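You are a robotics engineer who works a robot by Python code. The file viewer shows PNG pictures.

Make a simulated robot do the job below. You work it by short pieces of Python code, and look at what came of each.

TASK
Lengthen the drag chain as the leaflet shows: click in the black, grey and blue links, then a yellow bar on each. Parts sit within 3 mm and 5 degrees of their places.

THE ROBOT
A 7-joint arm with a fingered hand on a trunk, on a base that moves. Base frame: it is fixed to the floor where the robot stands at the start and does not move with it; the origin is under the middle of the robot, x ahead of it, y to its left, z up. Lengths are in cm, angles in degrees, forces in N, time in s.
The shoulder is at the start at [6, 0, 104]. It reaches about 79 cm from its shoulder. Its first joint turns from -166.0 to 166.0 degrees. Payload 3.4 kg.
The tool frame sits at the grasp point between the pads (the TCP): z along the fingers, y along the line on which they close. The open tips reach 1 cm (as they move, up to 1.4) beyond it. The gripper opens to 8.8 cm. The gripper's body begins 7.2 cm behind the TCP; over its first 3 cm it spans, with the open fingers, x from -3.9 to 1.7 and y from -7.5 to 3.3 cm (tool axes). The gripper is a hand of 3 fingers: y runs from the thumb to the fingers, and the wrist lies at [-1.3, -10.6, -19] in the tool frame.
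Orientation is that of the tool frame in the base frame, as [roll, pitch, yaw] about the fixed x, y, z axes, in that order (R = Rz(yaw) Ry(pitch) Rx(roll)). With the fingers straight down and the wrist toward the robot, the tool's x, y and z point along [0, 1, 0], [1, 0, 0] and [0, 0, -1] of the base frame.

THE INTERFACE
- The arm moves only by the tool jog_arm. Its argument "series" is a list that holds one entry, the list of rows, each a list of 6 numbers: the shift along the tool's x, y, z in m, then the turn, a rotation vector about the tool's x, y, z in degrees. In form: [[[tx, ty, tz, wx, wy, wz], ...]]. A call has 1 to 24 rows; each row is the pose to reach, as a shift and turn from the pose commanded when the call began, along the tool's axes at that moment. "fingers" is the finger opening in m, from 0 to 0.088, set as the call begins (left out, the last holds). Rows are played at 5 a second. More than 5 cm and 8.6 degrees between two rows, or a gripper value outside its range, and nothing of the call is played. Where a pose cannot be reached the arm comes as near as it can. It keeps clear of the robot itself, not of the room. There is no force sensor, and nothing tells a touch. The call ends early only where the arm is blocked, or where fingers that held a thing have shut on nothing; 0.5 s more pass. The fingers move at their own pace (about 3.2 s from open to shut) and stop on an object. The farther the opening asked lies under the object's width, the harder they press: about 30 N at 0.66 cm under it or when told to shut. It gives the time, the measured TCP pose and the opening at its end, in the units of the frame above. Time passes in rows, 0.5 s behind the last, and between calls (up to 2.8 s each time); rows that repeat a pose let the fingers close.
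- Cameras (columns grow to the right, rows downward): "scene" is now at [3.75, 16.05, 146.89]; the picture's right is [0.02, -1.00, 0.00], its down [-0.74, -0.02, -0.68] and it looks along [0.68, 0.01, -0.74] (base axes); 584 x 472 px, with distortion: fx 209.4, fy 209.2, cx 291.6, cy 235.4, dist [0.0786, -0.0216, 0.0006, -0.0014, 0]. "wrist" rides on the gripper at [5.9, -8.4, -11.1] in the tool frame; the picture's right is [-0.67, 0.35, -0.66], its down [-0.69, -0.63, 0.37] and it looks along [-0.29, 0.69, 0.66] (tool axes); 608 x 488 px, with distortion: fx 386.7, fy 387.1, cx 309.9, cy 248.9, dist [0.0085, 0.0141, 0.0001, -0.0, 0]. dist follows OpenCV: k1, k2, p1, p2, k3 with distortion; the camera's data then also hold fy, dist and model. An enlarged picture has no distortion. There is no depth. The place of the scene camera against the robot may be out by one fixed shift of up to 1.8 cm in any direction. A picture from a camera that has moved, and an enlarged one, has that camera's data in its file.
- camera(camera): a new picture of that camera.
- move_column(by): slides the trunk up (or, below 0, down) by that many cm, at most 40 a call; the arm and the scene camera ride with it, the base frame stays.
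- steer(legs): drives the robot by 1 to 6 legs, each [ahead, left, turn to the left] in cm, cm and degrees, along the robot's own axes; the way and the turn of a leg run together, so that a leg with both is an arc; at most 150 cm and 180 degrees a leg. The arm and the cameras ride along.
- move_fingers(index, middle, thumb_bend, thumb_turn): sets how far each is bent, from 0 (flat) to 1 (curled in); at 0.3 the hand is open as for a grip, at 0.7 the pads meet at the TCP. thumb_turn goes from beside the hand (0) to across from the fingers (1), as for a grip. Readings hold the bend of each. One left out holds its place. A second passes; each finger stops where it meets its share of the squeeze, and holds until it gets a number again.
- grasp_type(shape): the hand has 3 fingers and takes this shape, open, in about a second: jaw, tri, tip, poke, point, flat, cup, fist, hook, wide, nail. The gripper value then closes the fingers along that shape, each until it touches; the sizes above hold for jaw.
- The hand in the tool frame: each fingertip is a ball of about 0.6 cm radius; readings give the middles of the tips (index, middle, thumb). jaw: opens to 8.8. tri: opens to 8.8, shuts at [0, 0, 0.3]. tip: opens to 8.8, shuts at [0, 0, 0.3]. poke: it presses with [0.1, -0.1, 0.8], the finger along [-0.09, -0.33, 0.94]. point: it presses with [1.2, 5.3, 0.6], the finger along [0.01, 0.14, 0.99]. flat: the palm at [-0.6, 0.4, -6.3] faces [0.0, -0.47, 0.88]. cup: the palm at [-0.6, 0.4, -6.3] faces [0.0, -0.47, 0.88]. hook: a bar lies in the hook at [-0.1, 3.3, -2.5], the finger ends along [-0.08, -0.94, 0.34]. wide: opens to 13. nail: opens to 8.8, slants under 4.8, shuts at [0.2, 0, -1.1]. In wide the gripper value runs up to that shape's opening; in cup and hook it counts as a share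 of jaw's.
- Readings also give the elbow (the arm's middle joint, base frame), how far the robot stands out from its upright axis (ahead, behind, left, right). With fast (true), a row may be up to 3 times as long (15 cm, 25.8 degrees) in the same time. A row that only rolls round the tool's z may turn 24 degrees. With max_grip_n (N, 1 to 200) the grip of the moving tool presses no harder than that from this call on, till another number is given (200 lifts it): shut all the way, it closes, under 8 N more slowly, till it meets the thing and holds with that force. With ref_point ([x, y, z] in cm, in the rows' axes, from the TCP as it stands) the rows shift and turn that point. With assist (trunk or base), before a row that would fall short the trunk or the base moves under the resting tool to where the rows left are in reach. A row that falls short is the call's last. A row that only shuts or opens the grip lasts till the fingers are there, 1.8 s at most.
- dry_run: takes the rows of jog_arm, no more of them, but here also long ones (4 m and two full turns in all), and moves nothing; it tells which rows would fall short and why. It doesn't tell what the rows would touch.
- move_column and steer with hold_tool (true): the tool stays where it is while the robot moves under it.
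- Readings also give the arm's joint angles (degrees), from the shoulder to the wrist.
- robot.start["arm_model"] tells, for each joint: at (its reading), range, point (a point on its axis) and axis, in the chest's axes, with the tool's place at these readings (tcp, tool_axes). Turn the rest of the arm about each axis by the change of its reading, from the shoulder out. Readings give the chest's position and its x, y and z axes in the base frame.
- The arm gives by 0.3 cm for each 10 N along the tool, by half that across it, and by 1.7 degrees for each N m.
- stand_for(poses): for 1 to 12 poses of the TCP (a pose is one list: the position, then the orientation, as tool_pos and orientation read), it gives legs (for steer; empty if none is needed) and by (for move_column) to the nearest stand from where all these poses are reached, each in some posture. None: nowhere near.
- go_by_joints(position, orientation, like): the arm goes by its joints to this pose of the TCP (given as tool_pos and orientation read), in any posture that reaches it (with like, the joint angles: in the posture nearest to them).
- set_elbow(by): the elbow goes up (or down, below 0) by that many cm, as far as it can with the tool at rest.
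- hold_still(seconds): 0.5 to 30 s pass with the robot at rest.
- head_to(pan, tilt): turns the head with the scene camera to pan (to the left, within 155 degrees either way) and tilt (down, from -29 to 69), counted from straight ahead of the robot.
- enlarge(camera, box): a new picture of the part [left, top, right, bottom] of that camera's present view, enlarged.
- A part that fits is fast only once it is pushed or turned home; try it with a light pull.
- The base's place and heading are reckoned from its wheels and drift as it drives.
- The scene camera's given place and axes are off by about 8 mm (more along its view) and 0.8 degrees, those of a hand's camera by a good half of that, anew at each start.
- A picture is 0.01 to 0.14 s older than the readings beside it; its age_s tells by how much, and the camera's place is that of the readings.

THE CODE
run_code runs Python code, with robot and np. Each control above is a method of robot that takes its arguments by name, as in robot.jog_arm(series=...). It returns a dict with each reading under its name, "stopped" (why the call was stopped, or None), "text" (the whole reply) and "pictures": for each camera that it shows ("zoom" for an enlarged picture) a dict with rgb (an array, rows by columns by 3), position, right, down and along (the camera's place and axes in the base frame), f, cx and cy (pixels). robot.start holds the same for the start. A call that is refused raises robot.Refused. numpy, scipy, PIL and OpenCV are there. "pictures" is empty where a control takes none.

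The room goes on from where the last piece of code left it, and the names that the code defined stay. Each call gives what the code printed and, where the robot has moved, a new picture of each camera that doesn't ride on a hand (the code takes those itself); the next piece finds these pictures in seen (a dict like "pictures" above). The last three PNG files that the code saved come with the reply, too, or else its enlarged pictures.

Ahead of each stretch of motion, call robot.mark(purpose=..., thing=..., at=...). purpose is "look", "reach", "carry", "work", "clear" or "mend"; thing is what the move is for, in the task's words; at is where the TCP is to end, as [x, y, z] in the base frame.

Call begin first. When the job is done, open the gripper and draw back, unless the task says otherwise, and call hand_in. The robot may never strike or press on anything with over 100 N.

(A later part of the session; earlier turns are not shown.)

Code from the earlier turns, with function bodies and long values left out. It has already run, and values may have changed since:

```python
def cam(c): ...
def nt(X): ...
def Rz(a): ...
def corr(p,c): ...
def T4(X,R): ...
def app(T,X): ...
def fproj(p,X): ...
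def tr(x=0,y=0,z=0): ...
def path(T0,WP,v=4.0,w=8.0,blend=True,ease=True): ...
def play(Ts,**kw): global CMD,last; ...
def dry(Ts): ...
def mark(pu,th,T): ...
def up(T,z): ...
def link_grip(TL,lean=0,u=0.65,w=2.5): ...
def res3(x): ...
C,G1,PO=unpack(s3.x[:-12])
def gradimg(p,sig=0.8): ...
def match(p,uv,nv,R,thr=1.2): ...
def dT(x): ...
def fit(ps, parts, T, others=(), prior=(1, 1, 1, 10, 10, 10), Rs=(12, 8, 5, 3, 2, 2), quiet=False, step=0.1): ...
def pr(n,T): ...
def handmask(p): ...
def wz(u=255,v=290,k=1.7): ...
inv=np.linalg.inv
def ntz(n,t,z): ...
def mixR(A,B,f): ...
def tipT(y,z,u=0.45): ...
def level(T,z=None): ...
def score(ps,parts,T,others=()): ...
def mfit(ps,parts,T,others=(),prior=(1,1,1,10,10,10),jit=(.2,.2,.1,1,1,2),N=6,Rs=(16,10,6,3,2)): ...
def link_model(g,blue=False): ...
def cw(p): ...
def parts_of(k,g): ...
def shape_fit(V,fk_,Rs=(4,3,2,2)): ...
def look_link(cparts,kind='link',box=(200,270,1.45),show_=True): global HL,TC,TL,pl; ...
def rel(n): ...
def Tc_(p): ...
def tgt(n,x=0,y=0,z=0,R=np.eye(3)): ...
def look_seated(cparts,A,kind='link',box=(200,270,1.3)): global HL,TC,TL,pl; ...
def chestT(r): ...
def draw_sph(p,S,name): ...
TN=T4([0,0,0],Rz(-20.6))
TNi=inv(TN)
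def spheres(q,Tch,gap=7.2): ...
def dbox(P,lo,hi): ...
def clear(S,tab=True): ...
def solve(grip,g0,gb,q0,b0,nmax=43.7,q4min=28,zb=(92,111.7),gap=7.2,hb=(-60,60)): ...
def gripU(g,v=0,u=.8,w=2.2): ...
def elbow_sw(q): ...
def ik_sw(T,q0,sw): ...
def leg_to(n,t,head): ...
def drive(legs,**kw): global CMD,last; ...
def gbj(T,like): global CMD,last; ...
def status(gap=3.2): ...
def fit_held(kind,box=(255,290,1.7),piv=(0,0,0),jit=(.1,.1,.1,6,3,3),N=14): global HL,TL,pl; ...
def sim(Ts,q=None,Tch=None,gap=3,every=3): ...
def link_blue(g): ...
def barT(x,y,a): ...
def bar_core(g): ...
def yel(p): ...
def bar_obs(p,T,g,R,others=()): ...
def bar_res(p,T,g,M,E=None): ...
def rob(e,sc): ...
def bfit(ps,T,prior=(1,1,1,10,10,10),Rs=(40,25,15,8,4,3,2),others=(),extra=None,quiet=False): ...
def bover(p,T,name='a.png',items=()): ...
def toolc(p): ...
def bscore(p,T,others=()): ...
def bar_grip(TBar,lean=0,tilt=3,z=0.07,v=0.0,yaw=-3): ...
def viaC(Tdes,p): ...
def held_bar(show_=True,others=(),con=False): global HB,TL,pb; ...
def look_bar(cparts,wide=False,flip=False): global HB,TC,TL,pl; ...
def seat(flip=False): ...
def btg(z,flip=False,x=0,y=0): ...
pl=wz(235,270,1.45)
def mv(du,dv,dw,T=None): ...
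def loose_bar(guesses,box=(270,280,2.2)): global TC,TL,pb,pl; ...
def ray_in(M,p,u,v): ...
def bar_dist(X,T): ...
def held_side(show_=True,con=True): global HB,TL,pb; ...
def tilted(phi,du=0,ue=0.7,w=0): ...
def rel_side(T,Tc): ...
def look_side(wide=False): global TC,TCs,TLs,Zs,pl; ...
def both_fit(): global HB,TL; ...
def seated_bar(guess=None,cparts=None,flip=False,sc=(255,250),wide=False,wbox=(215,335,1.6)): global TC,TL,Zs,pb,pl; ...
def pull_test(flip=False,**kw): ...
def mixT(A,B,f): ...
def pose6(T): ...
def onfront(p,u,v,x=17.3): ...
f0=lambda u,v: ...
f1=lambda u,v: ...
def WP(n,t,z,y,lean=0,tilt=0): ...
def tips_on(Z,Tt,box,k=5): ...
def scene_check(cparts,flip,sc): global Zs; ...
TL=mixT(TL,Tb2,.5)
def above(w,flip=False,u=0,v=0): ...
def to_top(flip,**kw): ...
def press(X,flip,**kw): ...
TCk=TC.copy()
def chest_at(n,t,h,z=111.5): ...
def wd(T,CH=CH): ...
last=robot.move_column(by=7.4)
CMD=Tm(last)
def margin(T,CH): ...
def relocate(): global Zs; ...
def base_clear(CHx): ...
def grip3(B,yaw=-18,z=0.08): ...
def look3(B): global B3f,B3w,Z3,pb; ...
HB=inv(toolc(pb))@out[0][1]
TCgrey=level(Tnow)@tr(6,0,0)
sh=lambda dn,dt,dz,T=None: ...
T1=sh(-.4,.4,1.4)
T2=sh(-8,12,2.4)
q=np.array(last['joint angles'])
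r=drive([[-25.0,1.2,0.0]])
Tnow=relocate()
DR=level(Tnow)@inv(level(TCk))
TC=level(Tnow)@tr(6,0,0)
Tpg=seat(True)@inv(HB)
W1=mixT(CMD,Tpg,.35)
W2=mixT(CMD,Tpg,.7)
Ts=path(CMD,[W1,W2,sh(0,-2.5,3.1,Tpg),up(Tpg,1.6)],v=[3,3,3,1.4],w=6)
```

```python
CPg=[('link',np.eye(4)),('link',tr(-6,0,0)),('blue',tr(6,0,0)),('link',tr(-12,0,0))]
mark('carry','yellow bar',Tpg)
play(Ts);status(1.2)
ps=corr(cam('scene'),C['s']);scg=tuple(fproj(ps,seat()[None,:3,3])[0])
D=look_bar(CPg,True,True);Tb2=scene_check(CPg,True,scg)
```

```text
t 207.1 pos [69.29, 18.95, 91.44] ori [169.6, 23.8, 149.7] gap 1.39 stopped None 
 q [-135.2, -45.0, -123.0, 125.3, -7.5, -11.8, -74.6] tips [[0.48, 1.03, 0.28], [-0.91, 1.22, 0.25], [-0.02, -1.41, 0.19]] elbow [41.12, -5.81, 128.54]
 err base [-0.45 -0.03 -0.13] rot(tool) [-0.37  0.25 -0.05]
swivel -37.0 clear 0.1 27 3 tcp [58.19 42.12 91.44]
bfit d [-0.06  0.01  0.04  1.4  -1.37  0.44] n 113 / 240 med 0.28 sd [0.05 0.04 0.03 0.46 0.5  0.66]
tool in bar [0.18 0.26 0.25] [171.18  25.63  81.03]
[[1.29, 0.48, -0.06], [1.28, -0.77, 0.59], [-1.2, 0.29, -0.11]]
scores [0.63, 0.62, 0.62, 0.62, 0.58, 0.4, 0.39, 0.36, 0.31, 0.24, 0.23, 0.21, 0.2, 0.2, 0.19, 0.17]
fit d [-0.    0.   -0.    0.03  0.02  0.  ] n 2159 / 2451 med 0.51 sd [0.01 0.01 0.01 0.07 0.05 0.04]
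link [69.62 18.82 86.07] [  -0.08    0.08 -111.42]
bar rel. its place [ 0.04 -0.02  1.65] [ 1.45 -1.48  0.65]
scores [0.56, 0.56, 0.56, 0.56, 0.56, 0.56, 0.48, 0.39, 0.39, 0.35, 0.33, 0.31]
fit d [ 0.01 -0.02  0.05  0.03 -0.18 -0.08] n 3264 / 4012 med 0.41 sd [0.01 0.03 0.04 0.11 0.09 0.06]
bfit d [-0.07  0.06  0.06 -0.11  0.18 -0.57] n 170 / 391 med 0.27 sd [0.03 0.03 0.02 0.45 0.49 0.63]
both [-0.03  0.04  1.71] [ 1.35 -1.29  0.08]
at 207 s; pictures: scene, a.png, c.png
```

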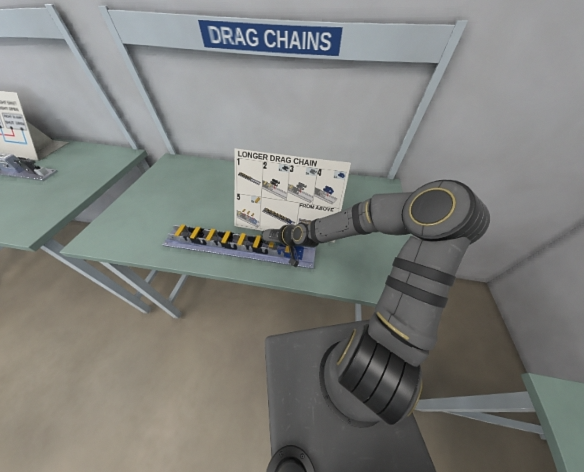

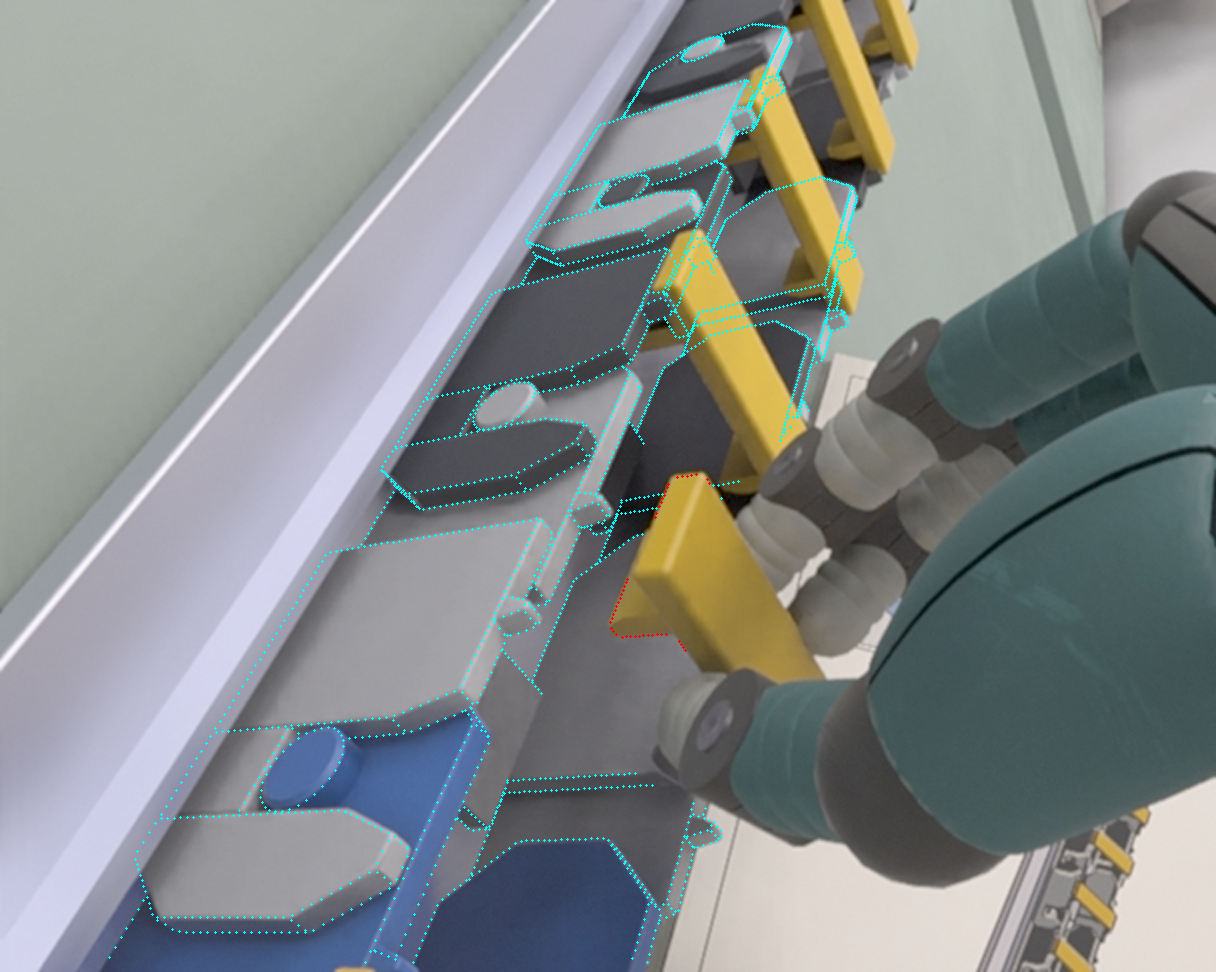

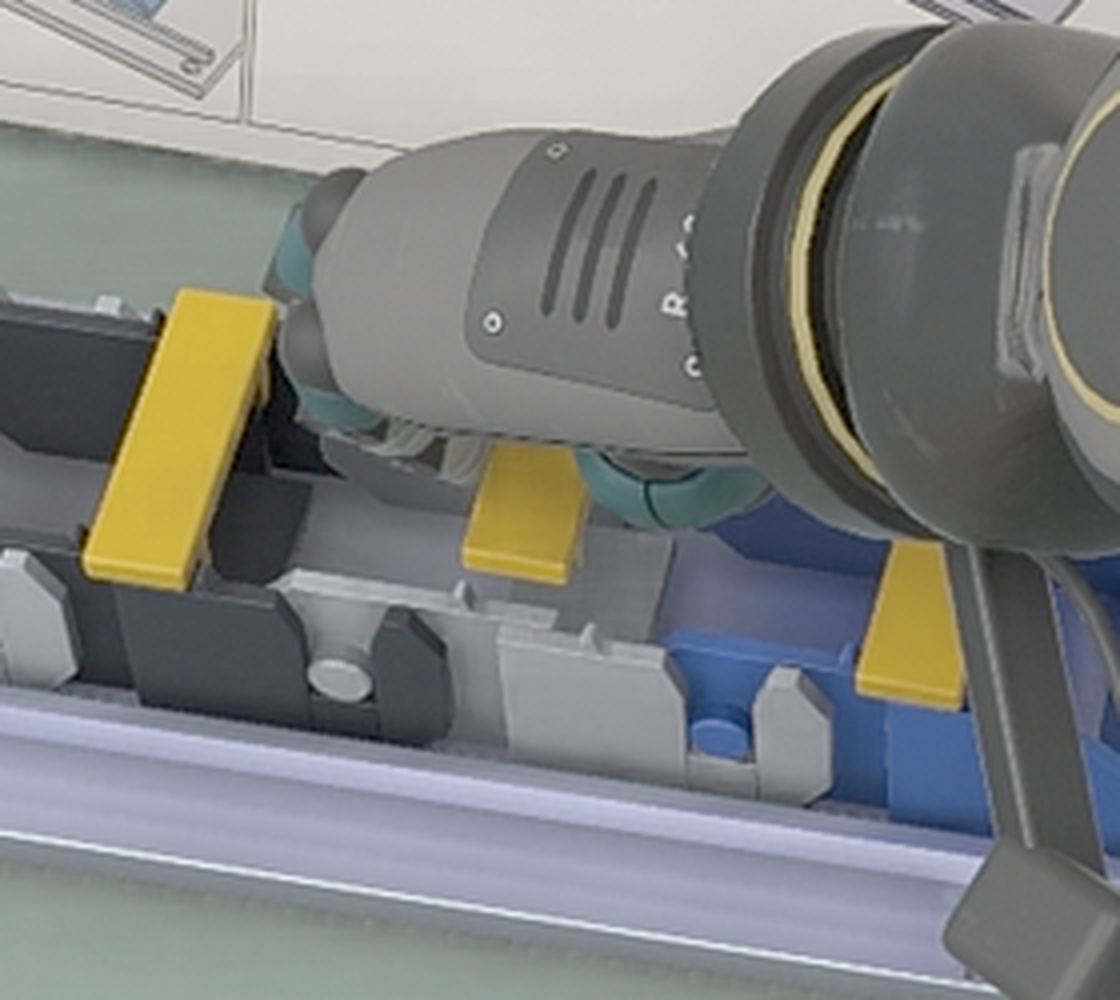

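```python
TL=mixT(TL,Tb2,.5)
play(path(CMD,[btg(0.9,True)],v=0.4))
D=look_bar(CPg,False,True);Tb2=scene_check(CPg,True,scg)
```

```text
t 208.0 pos [69.51, 18.97, 90.67] ori [171.2, 25.6, 149.9] gap 1.39 stopped None 
 q [-139.5, -43.7, -126.6, 125.3, -5.9, -14.6, -75.4] tips [[0.48, 1.03, 0.28], [-0.91, 1.22, 0.25], [-0.02, -1.41, 0.19]] elbow [41.46, -4.77, 128.95]
 err base [-0.24 -0.01 -0.12] rot(tool) [-0.06  0.06 -0.13]
bfit d [ 0.    0.01  0.01  0.15  0.31 -0.16] n 113 / 240 med 0.23 sd [0.04 0.04 0.04 0.48 0.48 0.67]
tool in bar [0.18 0.26 0.24] [170.81  25.73  81.04]
[[1.28, 0.47, -0.07], [1.27, -0.77, 0.59], [-1.2, 0.28, -0.12]]
scores [0.63, 0.63, 0.63, 0.63, 0.63, 0.63, 0.62, 0.38]
fit d [ 0.   -0.    0.   -0.08  0.   -0.02] n 1998 / 2256 med 0.5 sd [0.01 0.01 0.01 0.07 0.05 0.04]
link [69.58 18.71 86.08] [  -0.36   -0.06 -111.45]
bar rel. its place [ 0.1  -0.18  0.87] [-0.39  0.42 -0.  ]
scores [0.55, 0.55, 0.55, 0.55, 0.54, 0.54, 0.4, 0.33, 0.32, 0.31, 0.31, 0.28]
fit d [ 0.01 -0.02  0.04  0.16 -0.04 -0.01] n 3174 / 4001 med 0.42 sd [0.02 0.03 0.05 0.12 0.1  0.06]
bfit d [-0.05  0.04  0.04 -0.06  0.11 -0.41] n 158 / 403 med 0.31 sd [0.04 0.03 0.03 0.44 0.47 0.64]
both [ 0.05 -0.13  0.91] [-0.45  0.53 -0.42]
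at 208 s; pictures: scene, a.png, c.png
```

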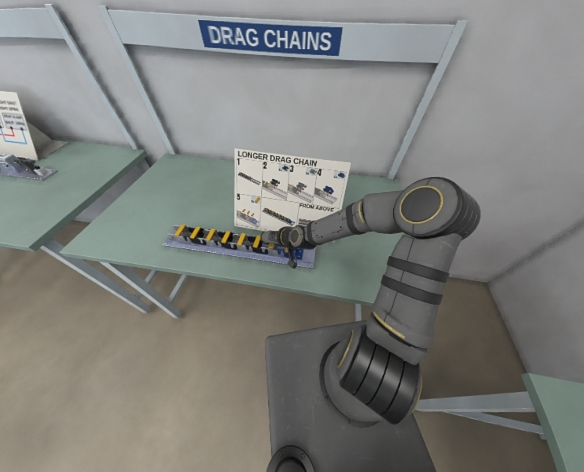

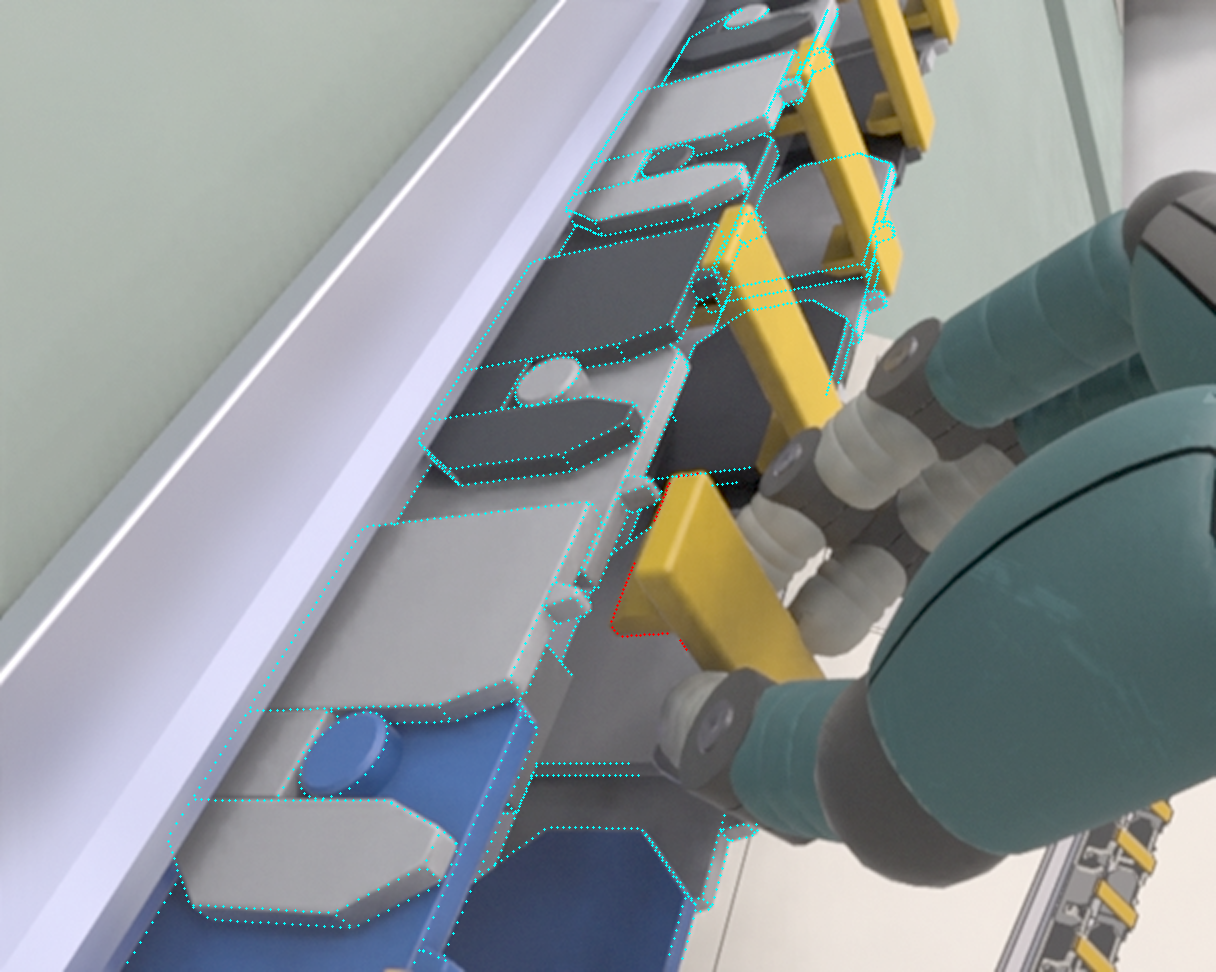

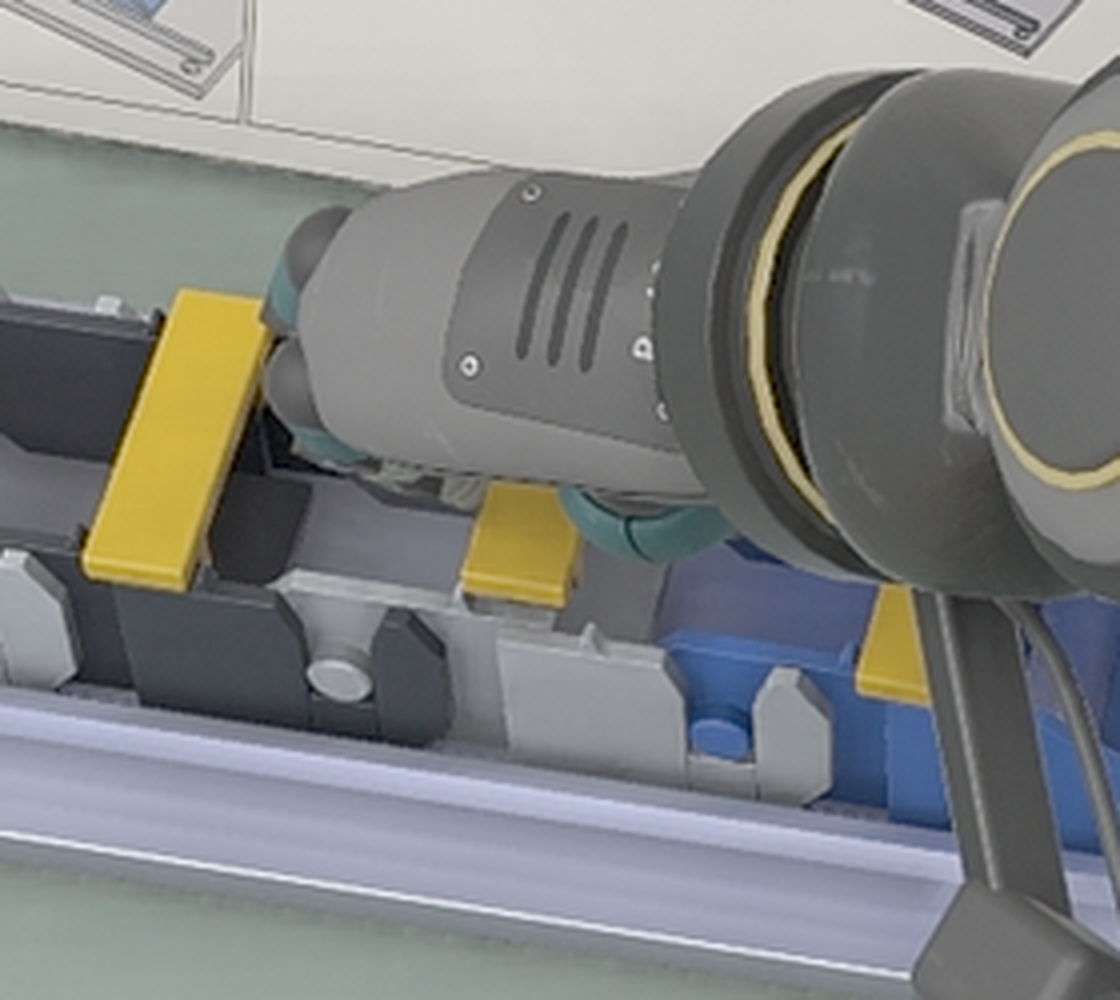

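```python
TL=mixT(TL,Tb2,.6)
d=(inv(seat(True))@TL)[:3,3]
mvf=lambda du,dv,dw:mv(-du,-dv,dw)
play([mvf(-d[0],-d[1],-.08),mvf(-d[0],-d[1],-.25),mvf(-d[0],-d[1],0.48-d[2])])
D=look_bar(CPg,False,True);Tb2=scene_check(CPg,True,scg)
```

```text
t 208.9 pos [69.36, 18.96, 90.35] ori [171.2, 25.6, 149.9] gap 1.39 stopped None 
 q [-139.8, -44.3, -127.1, 125.5, -6.1, -15.3, -75.6] tips [[0.48, 1.03, 0.28], [-0.91, 1.22, 0.25], [-0.02, -1.41, 0.19]] elbow [41.62, -4.56, 128.98]
 err base [-0.22 -0.01 -0.02] rot(tool) [-0.06  0.06 -0.13]
bfit d [ 0.   -0.08 -0.   -1.3  -0.38 -1.74] n 93 / 239 med 0.3 sd [0.05 0.05 0.04 0.62 0.54 0.85]
tool in bar [0.17 0.34 0.25] [171.42  24.5   83.03]
[[1.26, 0.59, -0.06], [1.3, -0.66, 0.57], [-1.21, 0.32, -0.1]]
scores [0.62, 0.62, 0.6, 0.58, 0.35, 0.34, 0.33, 0.31]
fit d [ 0.01 -0.01  0.   -0.02 -0.03 -0.03] n 1824 / 2101 med 0.47 sd [0.01 0.01 0.01 0.08 0.05 0.05]
link [69.44 18.85 86.06] [  -0.47    0.05 -111.37]
bar rel. its place [ 0.02 -0.09  0.44] [-1.75  0.14 -1.78]
scores [0.54, 0.53, 0.41, 0.4, 0.39, 0.37, 0.35, 0.33, 0.32, 0.31, 0.3, 0.27]
fit d [-0.    0.01  0.02  0.24 -0.08  0.  ] n 3116 / 3946 med 0.42 sd [0.02 0.04 0.05 0.13 0.1  0.07]
bfit d [-0.05  0.09  0.04  0.86  0.28  0.77] n 131 / 392 med 0.37 sd [0.06 0.04 0.04 1.26 0.55 1.78]
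both [-0.03  0.    0.48] [-0.89  0.43 -1.02]
at 209 s; pictures: scene, a.png, c.png
```

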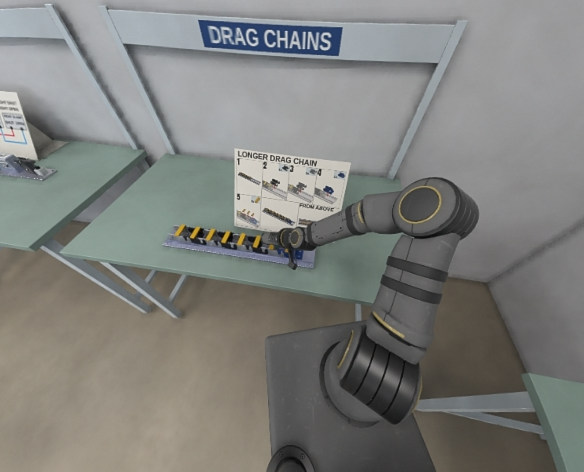

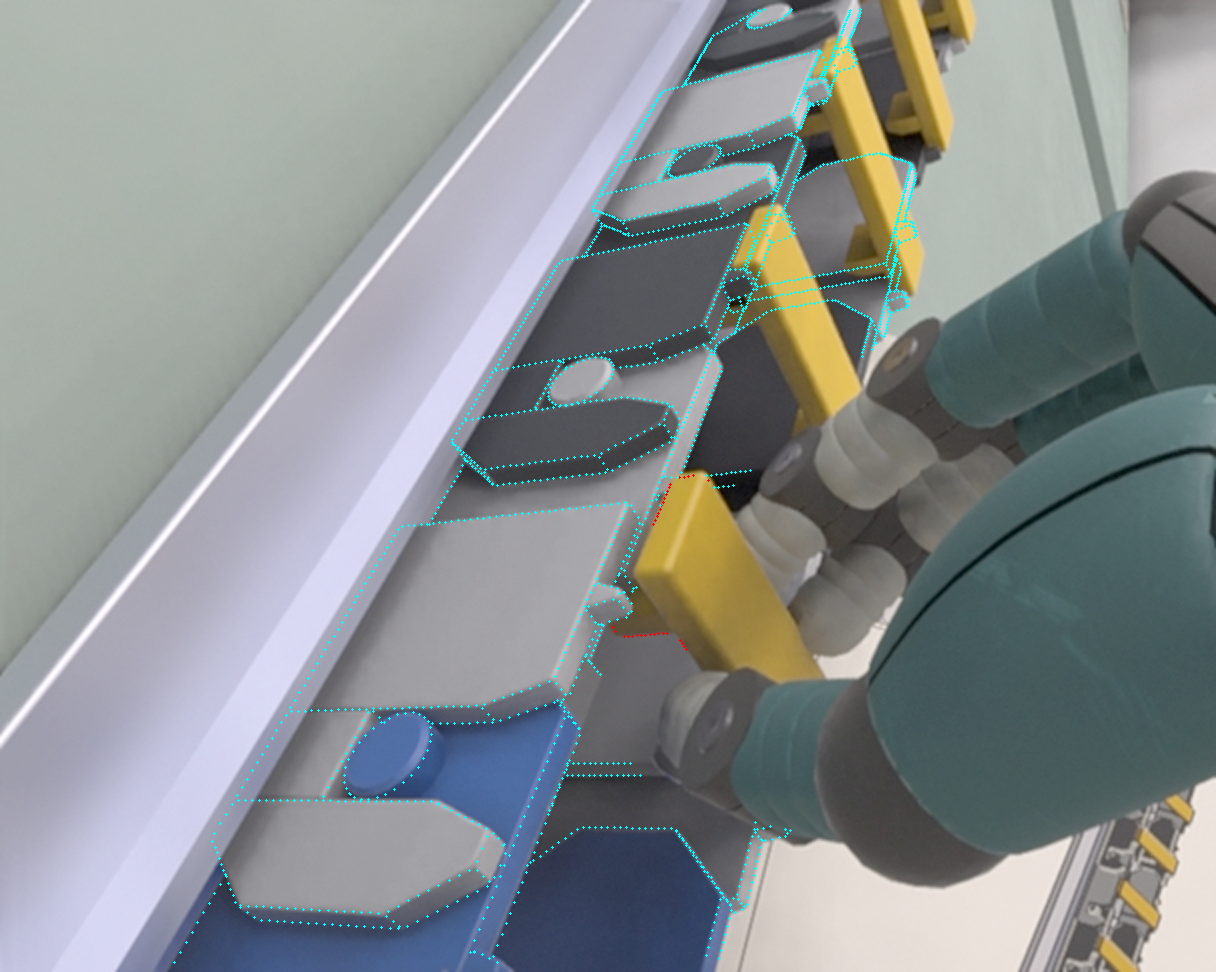

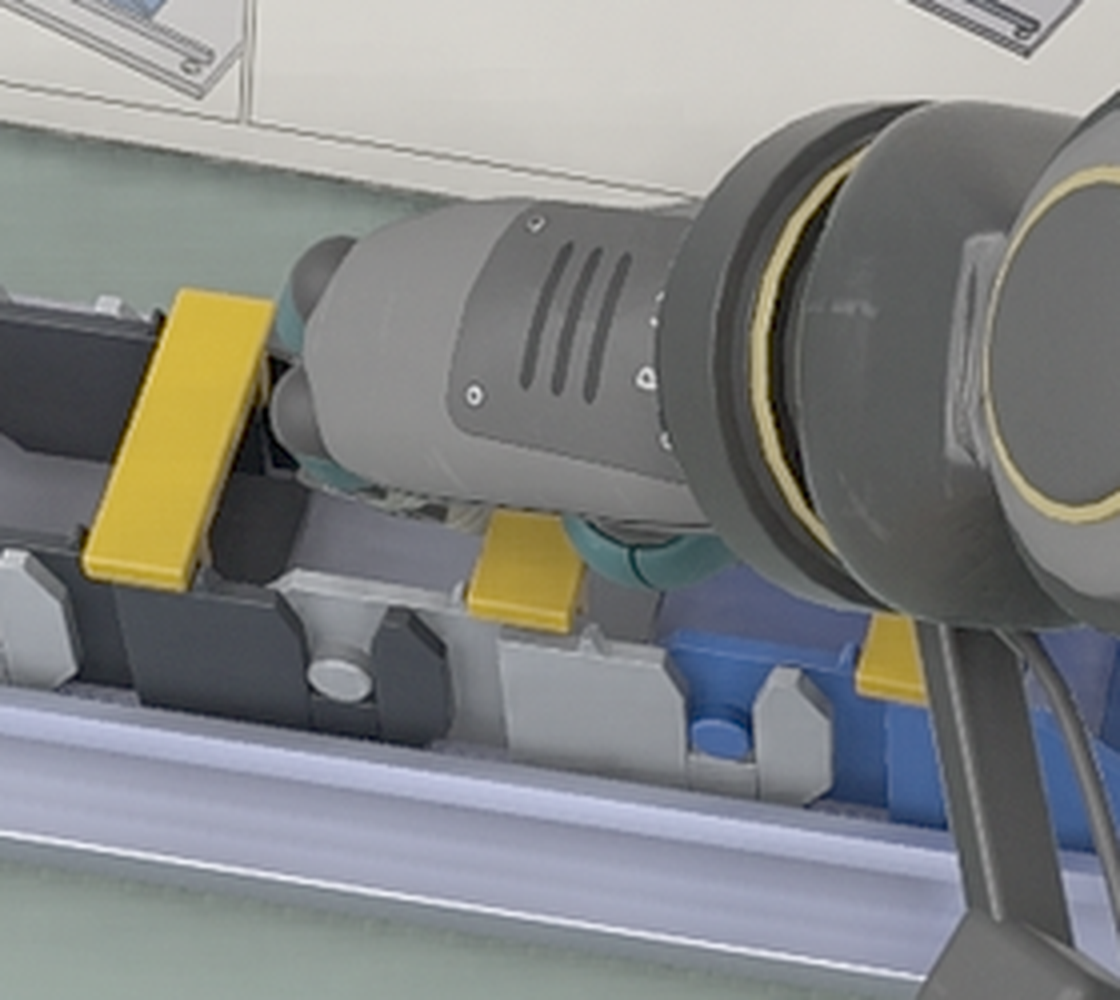

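```python
play([mvf(0,0.02,-.17),mvf(0,0.02,-.32)])
D=look_bar(CPg,False,True);Tb2=scene_check(CPg,True,scg)
Tn=viaC(above(1.55,True),pl);Ts=path(CMD,[Tn],v=.5,w=8);dry(Ts);sim(Ts,every=2);
```

```text
t 209.6 pos [69.31, 19.08, 89.81] ori [171.3, 25.9, 149.8] gap 1.37 stopped None 
 q [-140.1, -44.9, -127.6, 125.5, -6.3, -15.8, -75.9] tips [[0.48, 1.03, 0.28], [-0.91, 1.22, 0.25], [-0.02, -1.41, 0.19]] elbow [41.73, -4.82, 128.48]
 err base [-0.25  0.1  -0.24] rot(tool) [ 0.09 -0.25 -0.08]
bfit d [0.01 0.05 0.01 1.35 0.52 1.44] n 92 / 226 med 0.36 sd [0.05 0.06 0.04 1.51 0.53 2.03]
tool in bar [0.16 0.3  0.24] [170.65  25.77  81.26]
[[1.27, 0.52, -0.07], [1.26, -0.72, 0.59], [-1.22, 0.31, -0.13]]
scores [0.59, 0.59, 0.59, 0.59, 0.59, 0.4, 0.37, 0.34]
fit d [-0.    0.    0.    0.03  0.02 -0.  ] n 1722 / 1978 med 0.53 sd [0.01 0.01 0.01 0.09 0.05 0.05]
link [69.63 18.73 86.03] [  -0.64    0.08 -111.34]
bar rel. its place [ 0.01 -0.01  0.11] [-0.51  0.72 -0.35]
scores [0.54, 0.53, 0.53, 0.53, 0.52, 0.51, 0.39, 0.32, 0.31, 0.31, 0.3, 0.28]
fit d [ 0.01 -0.    0.03  0.31 -0.05  0.  ] n 3077 / 3945 med 0.41 sd [0.02 0.04 0.05 0.13 0.1  0.07]
bfit d [-0.12  0.05  0.09 -1.15  0.38 -2.01] n 130 / 393 med 0.44 sd [0.07 0.03 0.05 1.25 0.65 1.8 ]
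both [-0.11  0.05  0.2 ] [-1.69  1.06 -2.37]
5 every row is in reach
fingertips at the last pose, as now bent (base frame): [[69.4, 20.0, 91.1], [70.8, 19.7, 91.1], [69.0, 17.6, 91.2]]
0 [-139.  -45. -127.  123.   -6.   -9.  -75.] 0.0 -1.2 27 3
2 [-141.  -46. -127.  111.   -3.   14.  -72.] 0.0 -0.3 27 3
4 [-144.  -49. -129.  101.   -2.   30.  -69.] 0.0 0.3 27 3
at 210 s; pictures: scene, a.png, c.png
```

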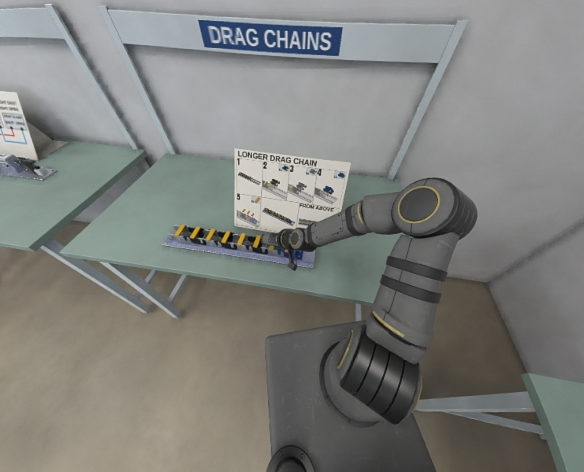

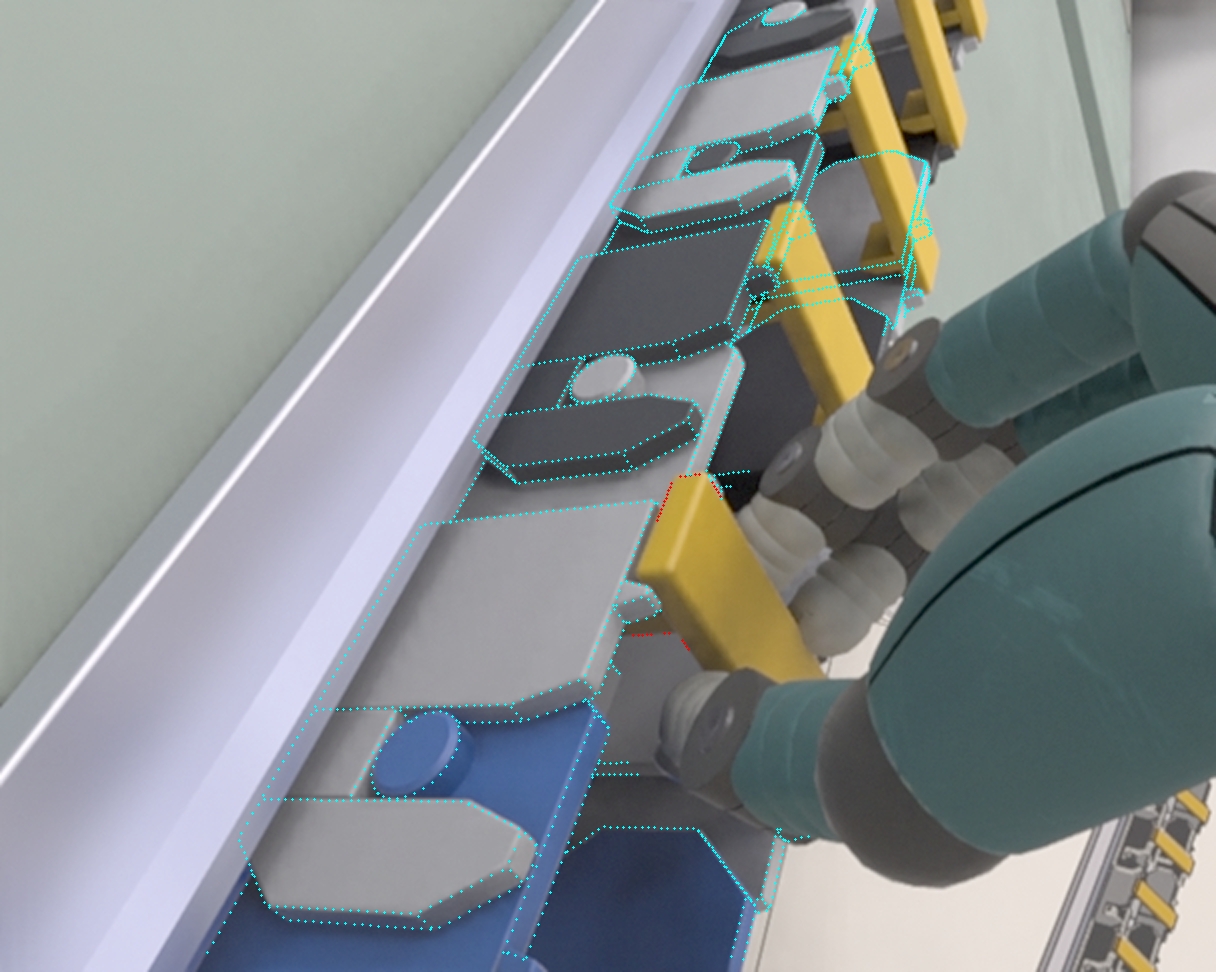

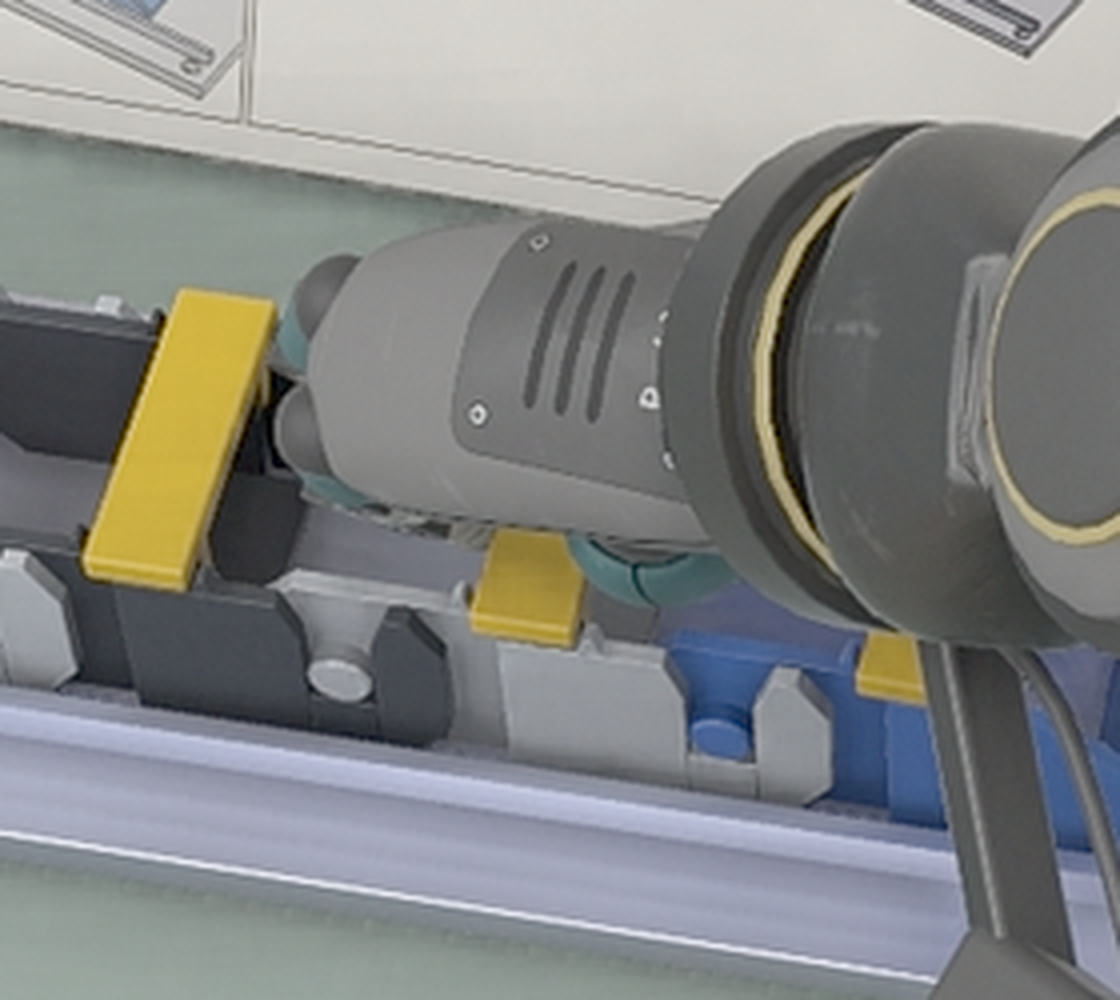

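```python
Tn=viaC(above(1.7,True),pl);mark('work','yellow bar',viaC(above(0.9,True),pl));T0=CMD.copy()
play([T0,T0,T0]+path(T0,[Tn],v=.5,w=7),fingers=0.024,max_grip_n=16)
play([CMD],fingers=0.0,max_grip_n=16)
kwg=dict(cparts=CPg,sc=scg,wbox=(235,290,1.5))
D=seated_bar(flip=True,wide=True,**kwg);X=app(inv(seat(True))@toolc(pl),np.array(last['fingertips']));print(X.round(2).tolist())
```

```text
t 212.7 pos [69.46, 18.87, 91.59] ori [-179.9, -0.8, 158.5] gap 2.44 stopped None 
 q [-144.0, -49.2, -128.3, 101.3, -2.9, 30.1, -68.5] tips [[0.44, 1.81, 0.35], [-0.95, 1.81, 0.3], [-0.02, -1.84, 0.09]] elbow [43.57, -4.29, 126.94]
 err base [-0.25  0.05 -0.05] rot(tool) [0.3  0.09 0.02]
t 214.5 pos [69.45, 18.87, 91.58] ori [-179.9, -0.8, 158.5] gap 0.01 stopped None 
 q [-144.0, -49.1, -128.3, 101.4, -2.9, 30.0, -68.6] tips [[0.61, 0.16, 0.38], [-0.92, 0.01, 0.31], [0.0, -0.43, 0.23]] elbow [43.57, -4.29, 126.94]
 err base [-0.26  0.05 -0.06] rot(tool) [0.3  0.09 0.02]
scores [0.59, 0.59, 0.59, 0.59, 0.59, 0.46, 0.42, 0.38, 0.38, 0.37, 0.36, 0.34, 0.34, 0.31, 0.28, 0.28, 0.27, 0.27, 0.26, 0.26, 0.23, 0.22, 0.22, 0.21]
fit d [-0.    0.   -0.   -0.    0.01 -0.  ] n 2273 / 2711 med 0.46 sd [0.01 0.01 0.01 0.08 0.06 0.02]
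link [69.68 18.81 86.1 ] [  -0.25   -0.07 -111.41]
scores [0.65, 0.65, 0.65, 0.65, 0.65, 0.65, 0.65, 0.65, 0.5, 0.4, 0.39, 0.32]
fit d [-0.    0.01 -0.01  0.08  0.03  0.01] n 3513 / 3958 med 0.39 sd [0.01 0.03 0.04 0.11 0.09 0.06]
bfit d [-0.03  0.03  0.14  0.01  1.04  0.17] n 249 / 408 med 0.27 sd [0.02 0.01 0.03 0.43 0.74 0.3 ]
bar rel. its place [-0.03  0.03  0.14] [0.01 1.04 0.17]
[[0.14, 0.85, 1.47], [-0.01, -0.68, 1.53], [-0.45, 0.24, 1.62]]
at 214 s; pictures: scene, a.png, c.png
```

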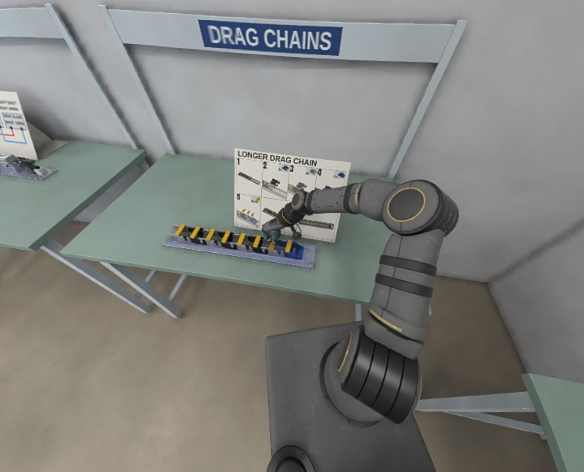

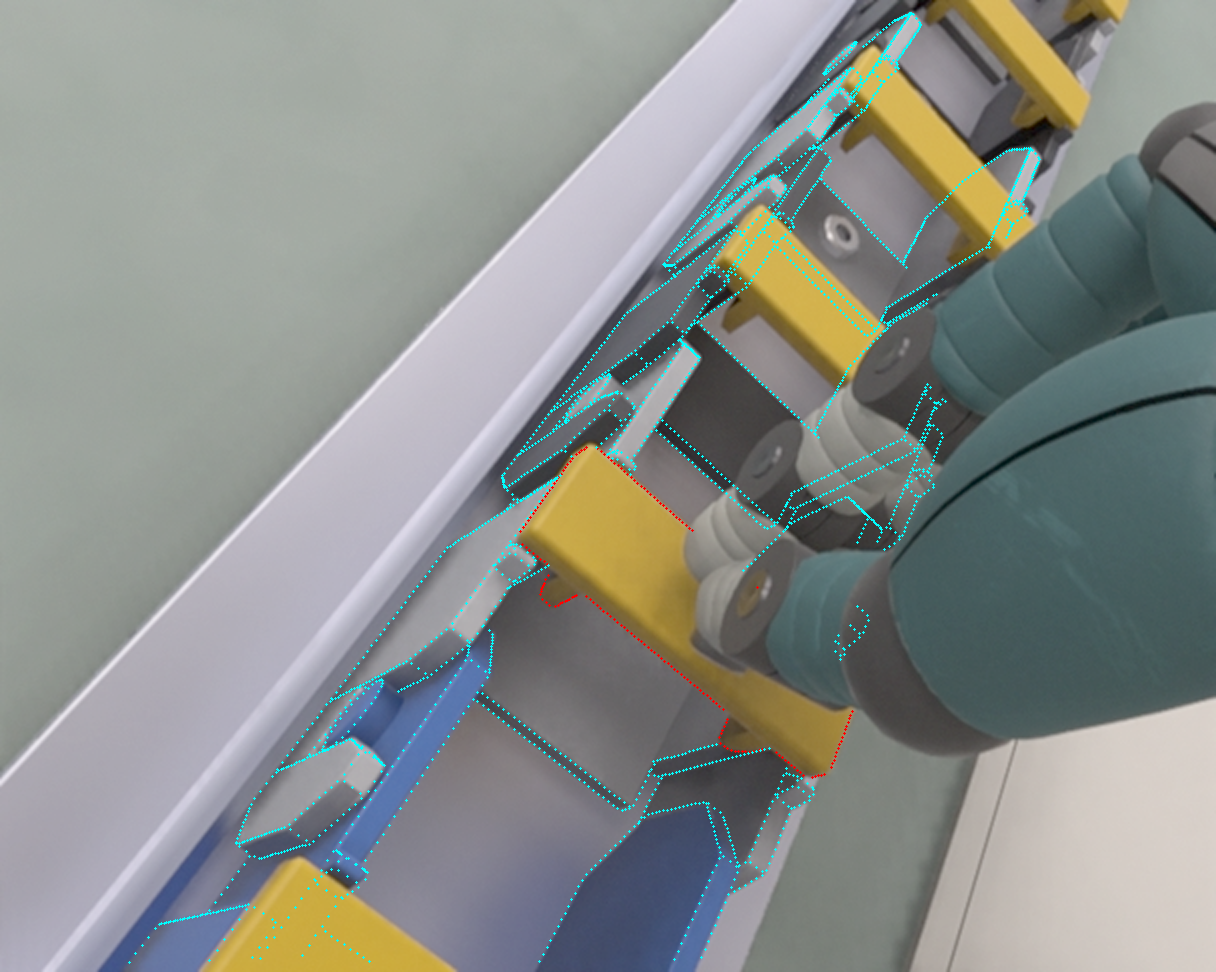

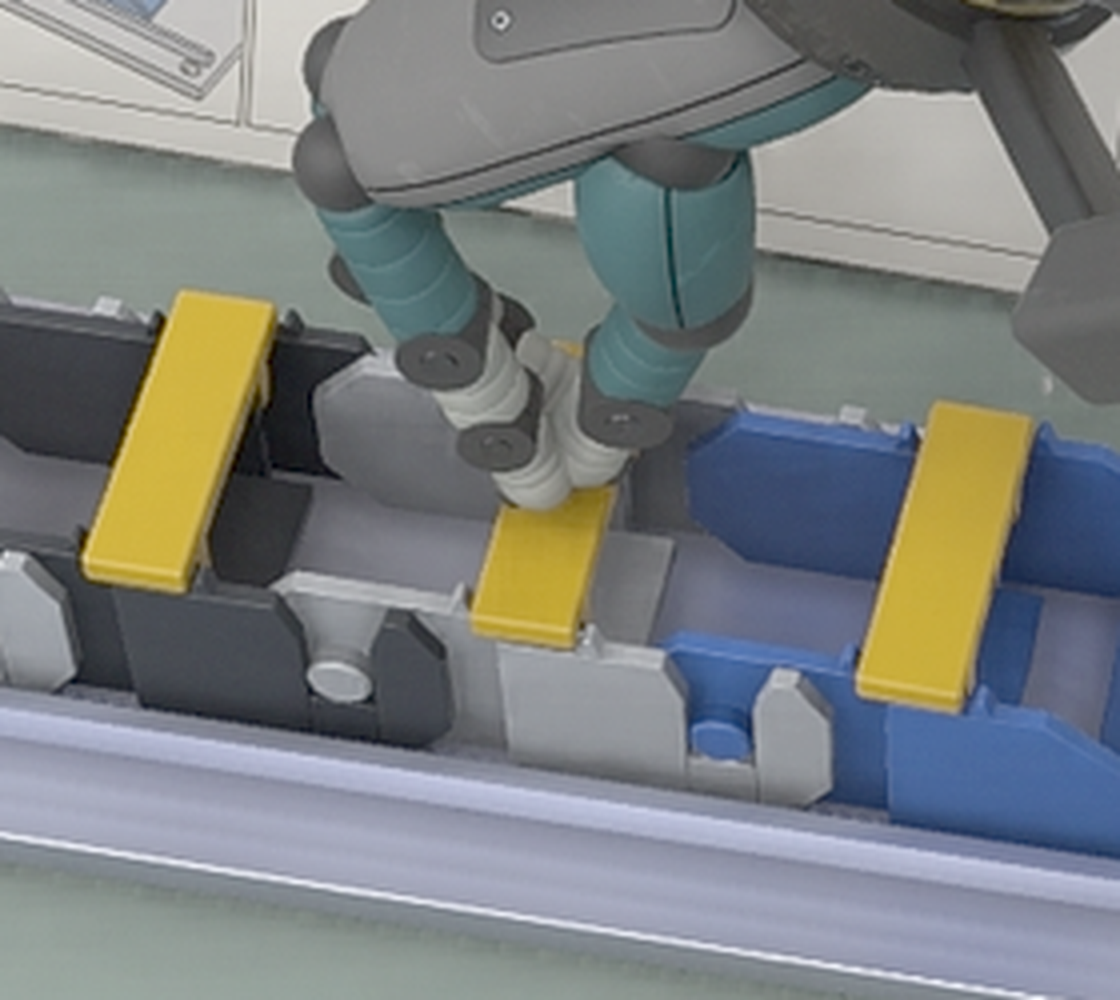

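```python
press(X,True,**kwg)
```

```text
t 216.7 pos [69.57, 19.0, 91.52] ori [-179.9, -0.8, 158.5] gap 0.01 stopped None 
 q [-142.9, -50.6, -126.2, 101.0, -7.3, 30.3, -65.2] tips [[0.5, 0.19, 0.38], [-0.92, 0.01, 0.31], [-0.12, -0.37, 0.17]] elbow [43.63, -4.85, 126.56]
 err base [-0.14  0.18 -0.12] rot(tool) [0.3  0.09 0.02]
scores [0.59, 0.59, 0.59, 0.59, 0.59, 0.59, 0.59, 0.59]
fit d [-0.    0.   -0.01 -0.02  0.01  0.  ] n 2287 / 2727 med 0.43 sd [0.01 0.01 0.01 0.08 0.06 0.02]
link [69.68 18.75 86.12] [  -0.28   -0.18 -111.47]
scores [0.66, 0.66, 0.66, 0.66, 0.66, 0.66, 0.65, 0.51, 0.5, 0.4, 0.36, 0.32]
fit d [-0.    0.01 -0.01  0.08  0.06  0.03] n 3522 / 3950 med 0.38 sd [0.01 0.03 0.04 0.11 0.09 0.06]
bfit d [-0.02 -0.    0.03  0.13  1.21  0.31] n 250 / 410 med 0.29 sd [0.02 0.01 0.03 0.4  0.72 0.28]
bar rel. its place [-0.02 -0.    0.03] [0.13 1.21 0.31]
[[0.34, 0.66, 1.49], [0.16, -0.76, 1.55], [-0.22, 0.04, 1.69]]
at 217 s; pictures: scene, a.png, c.png
```

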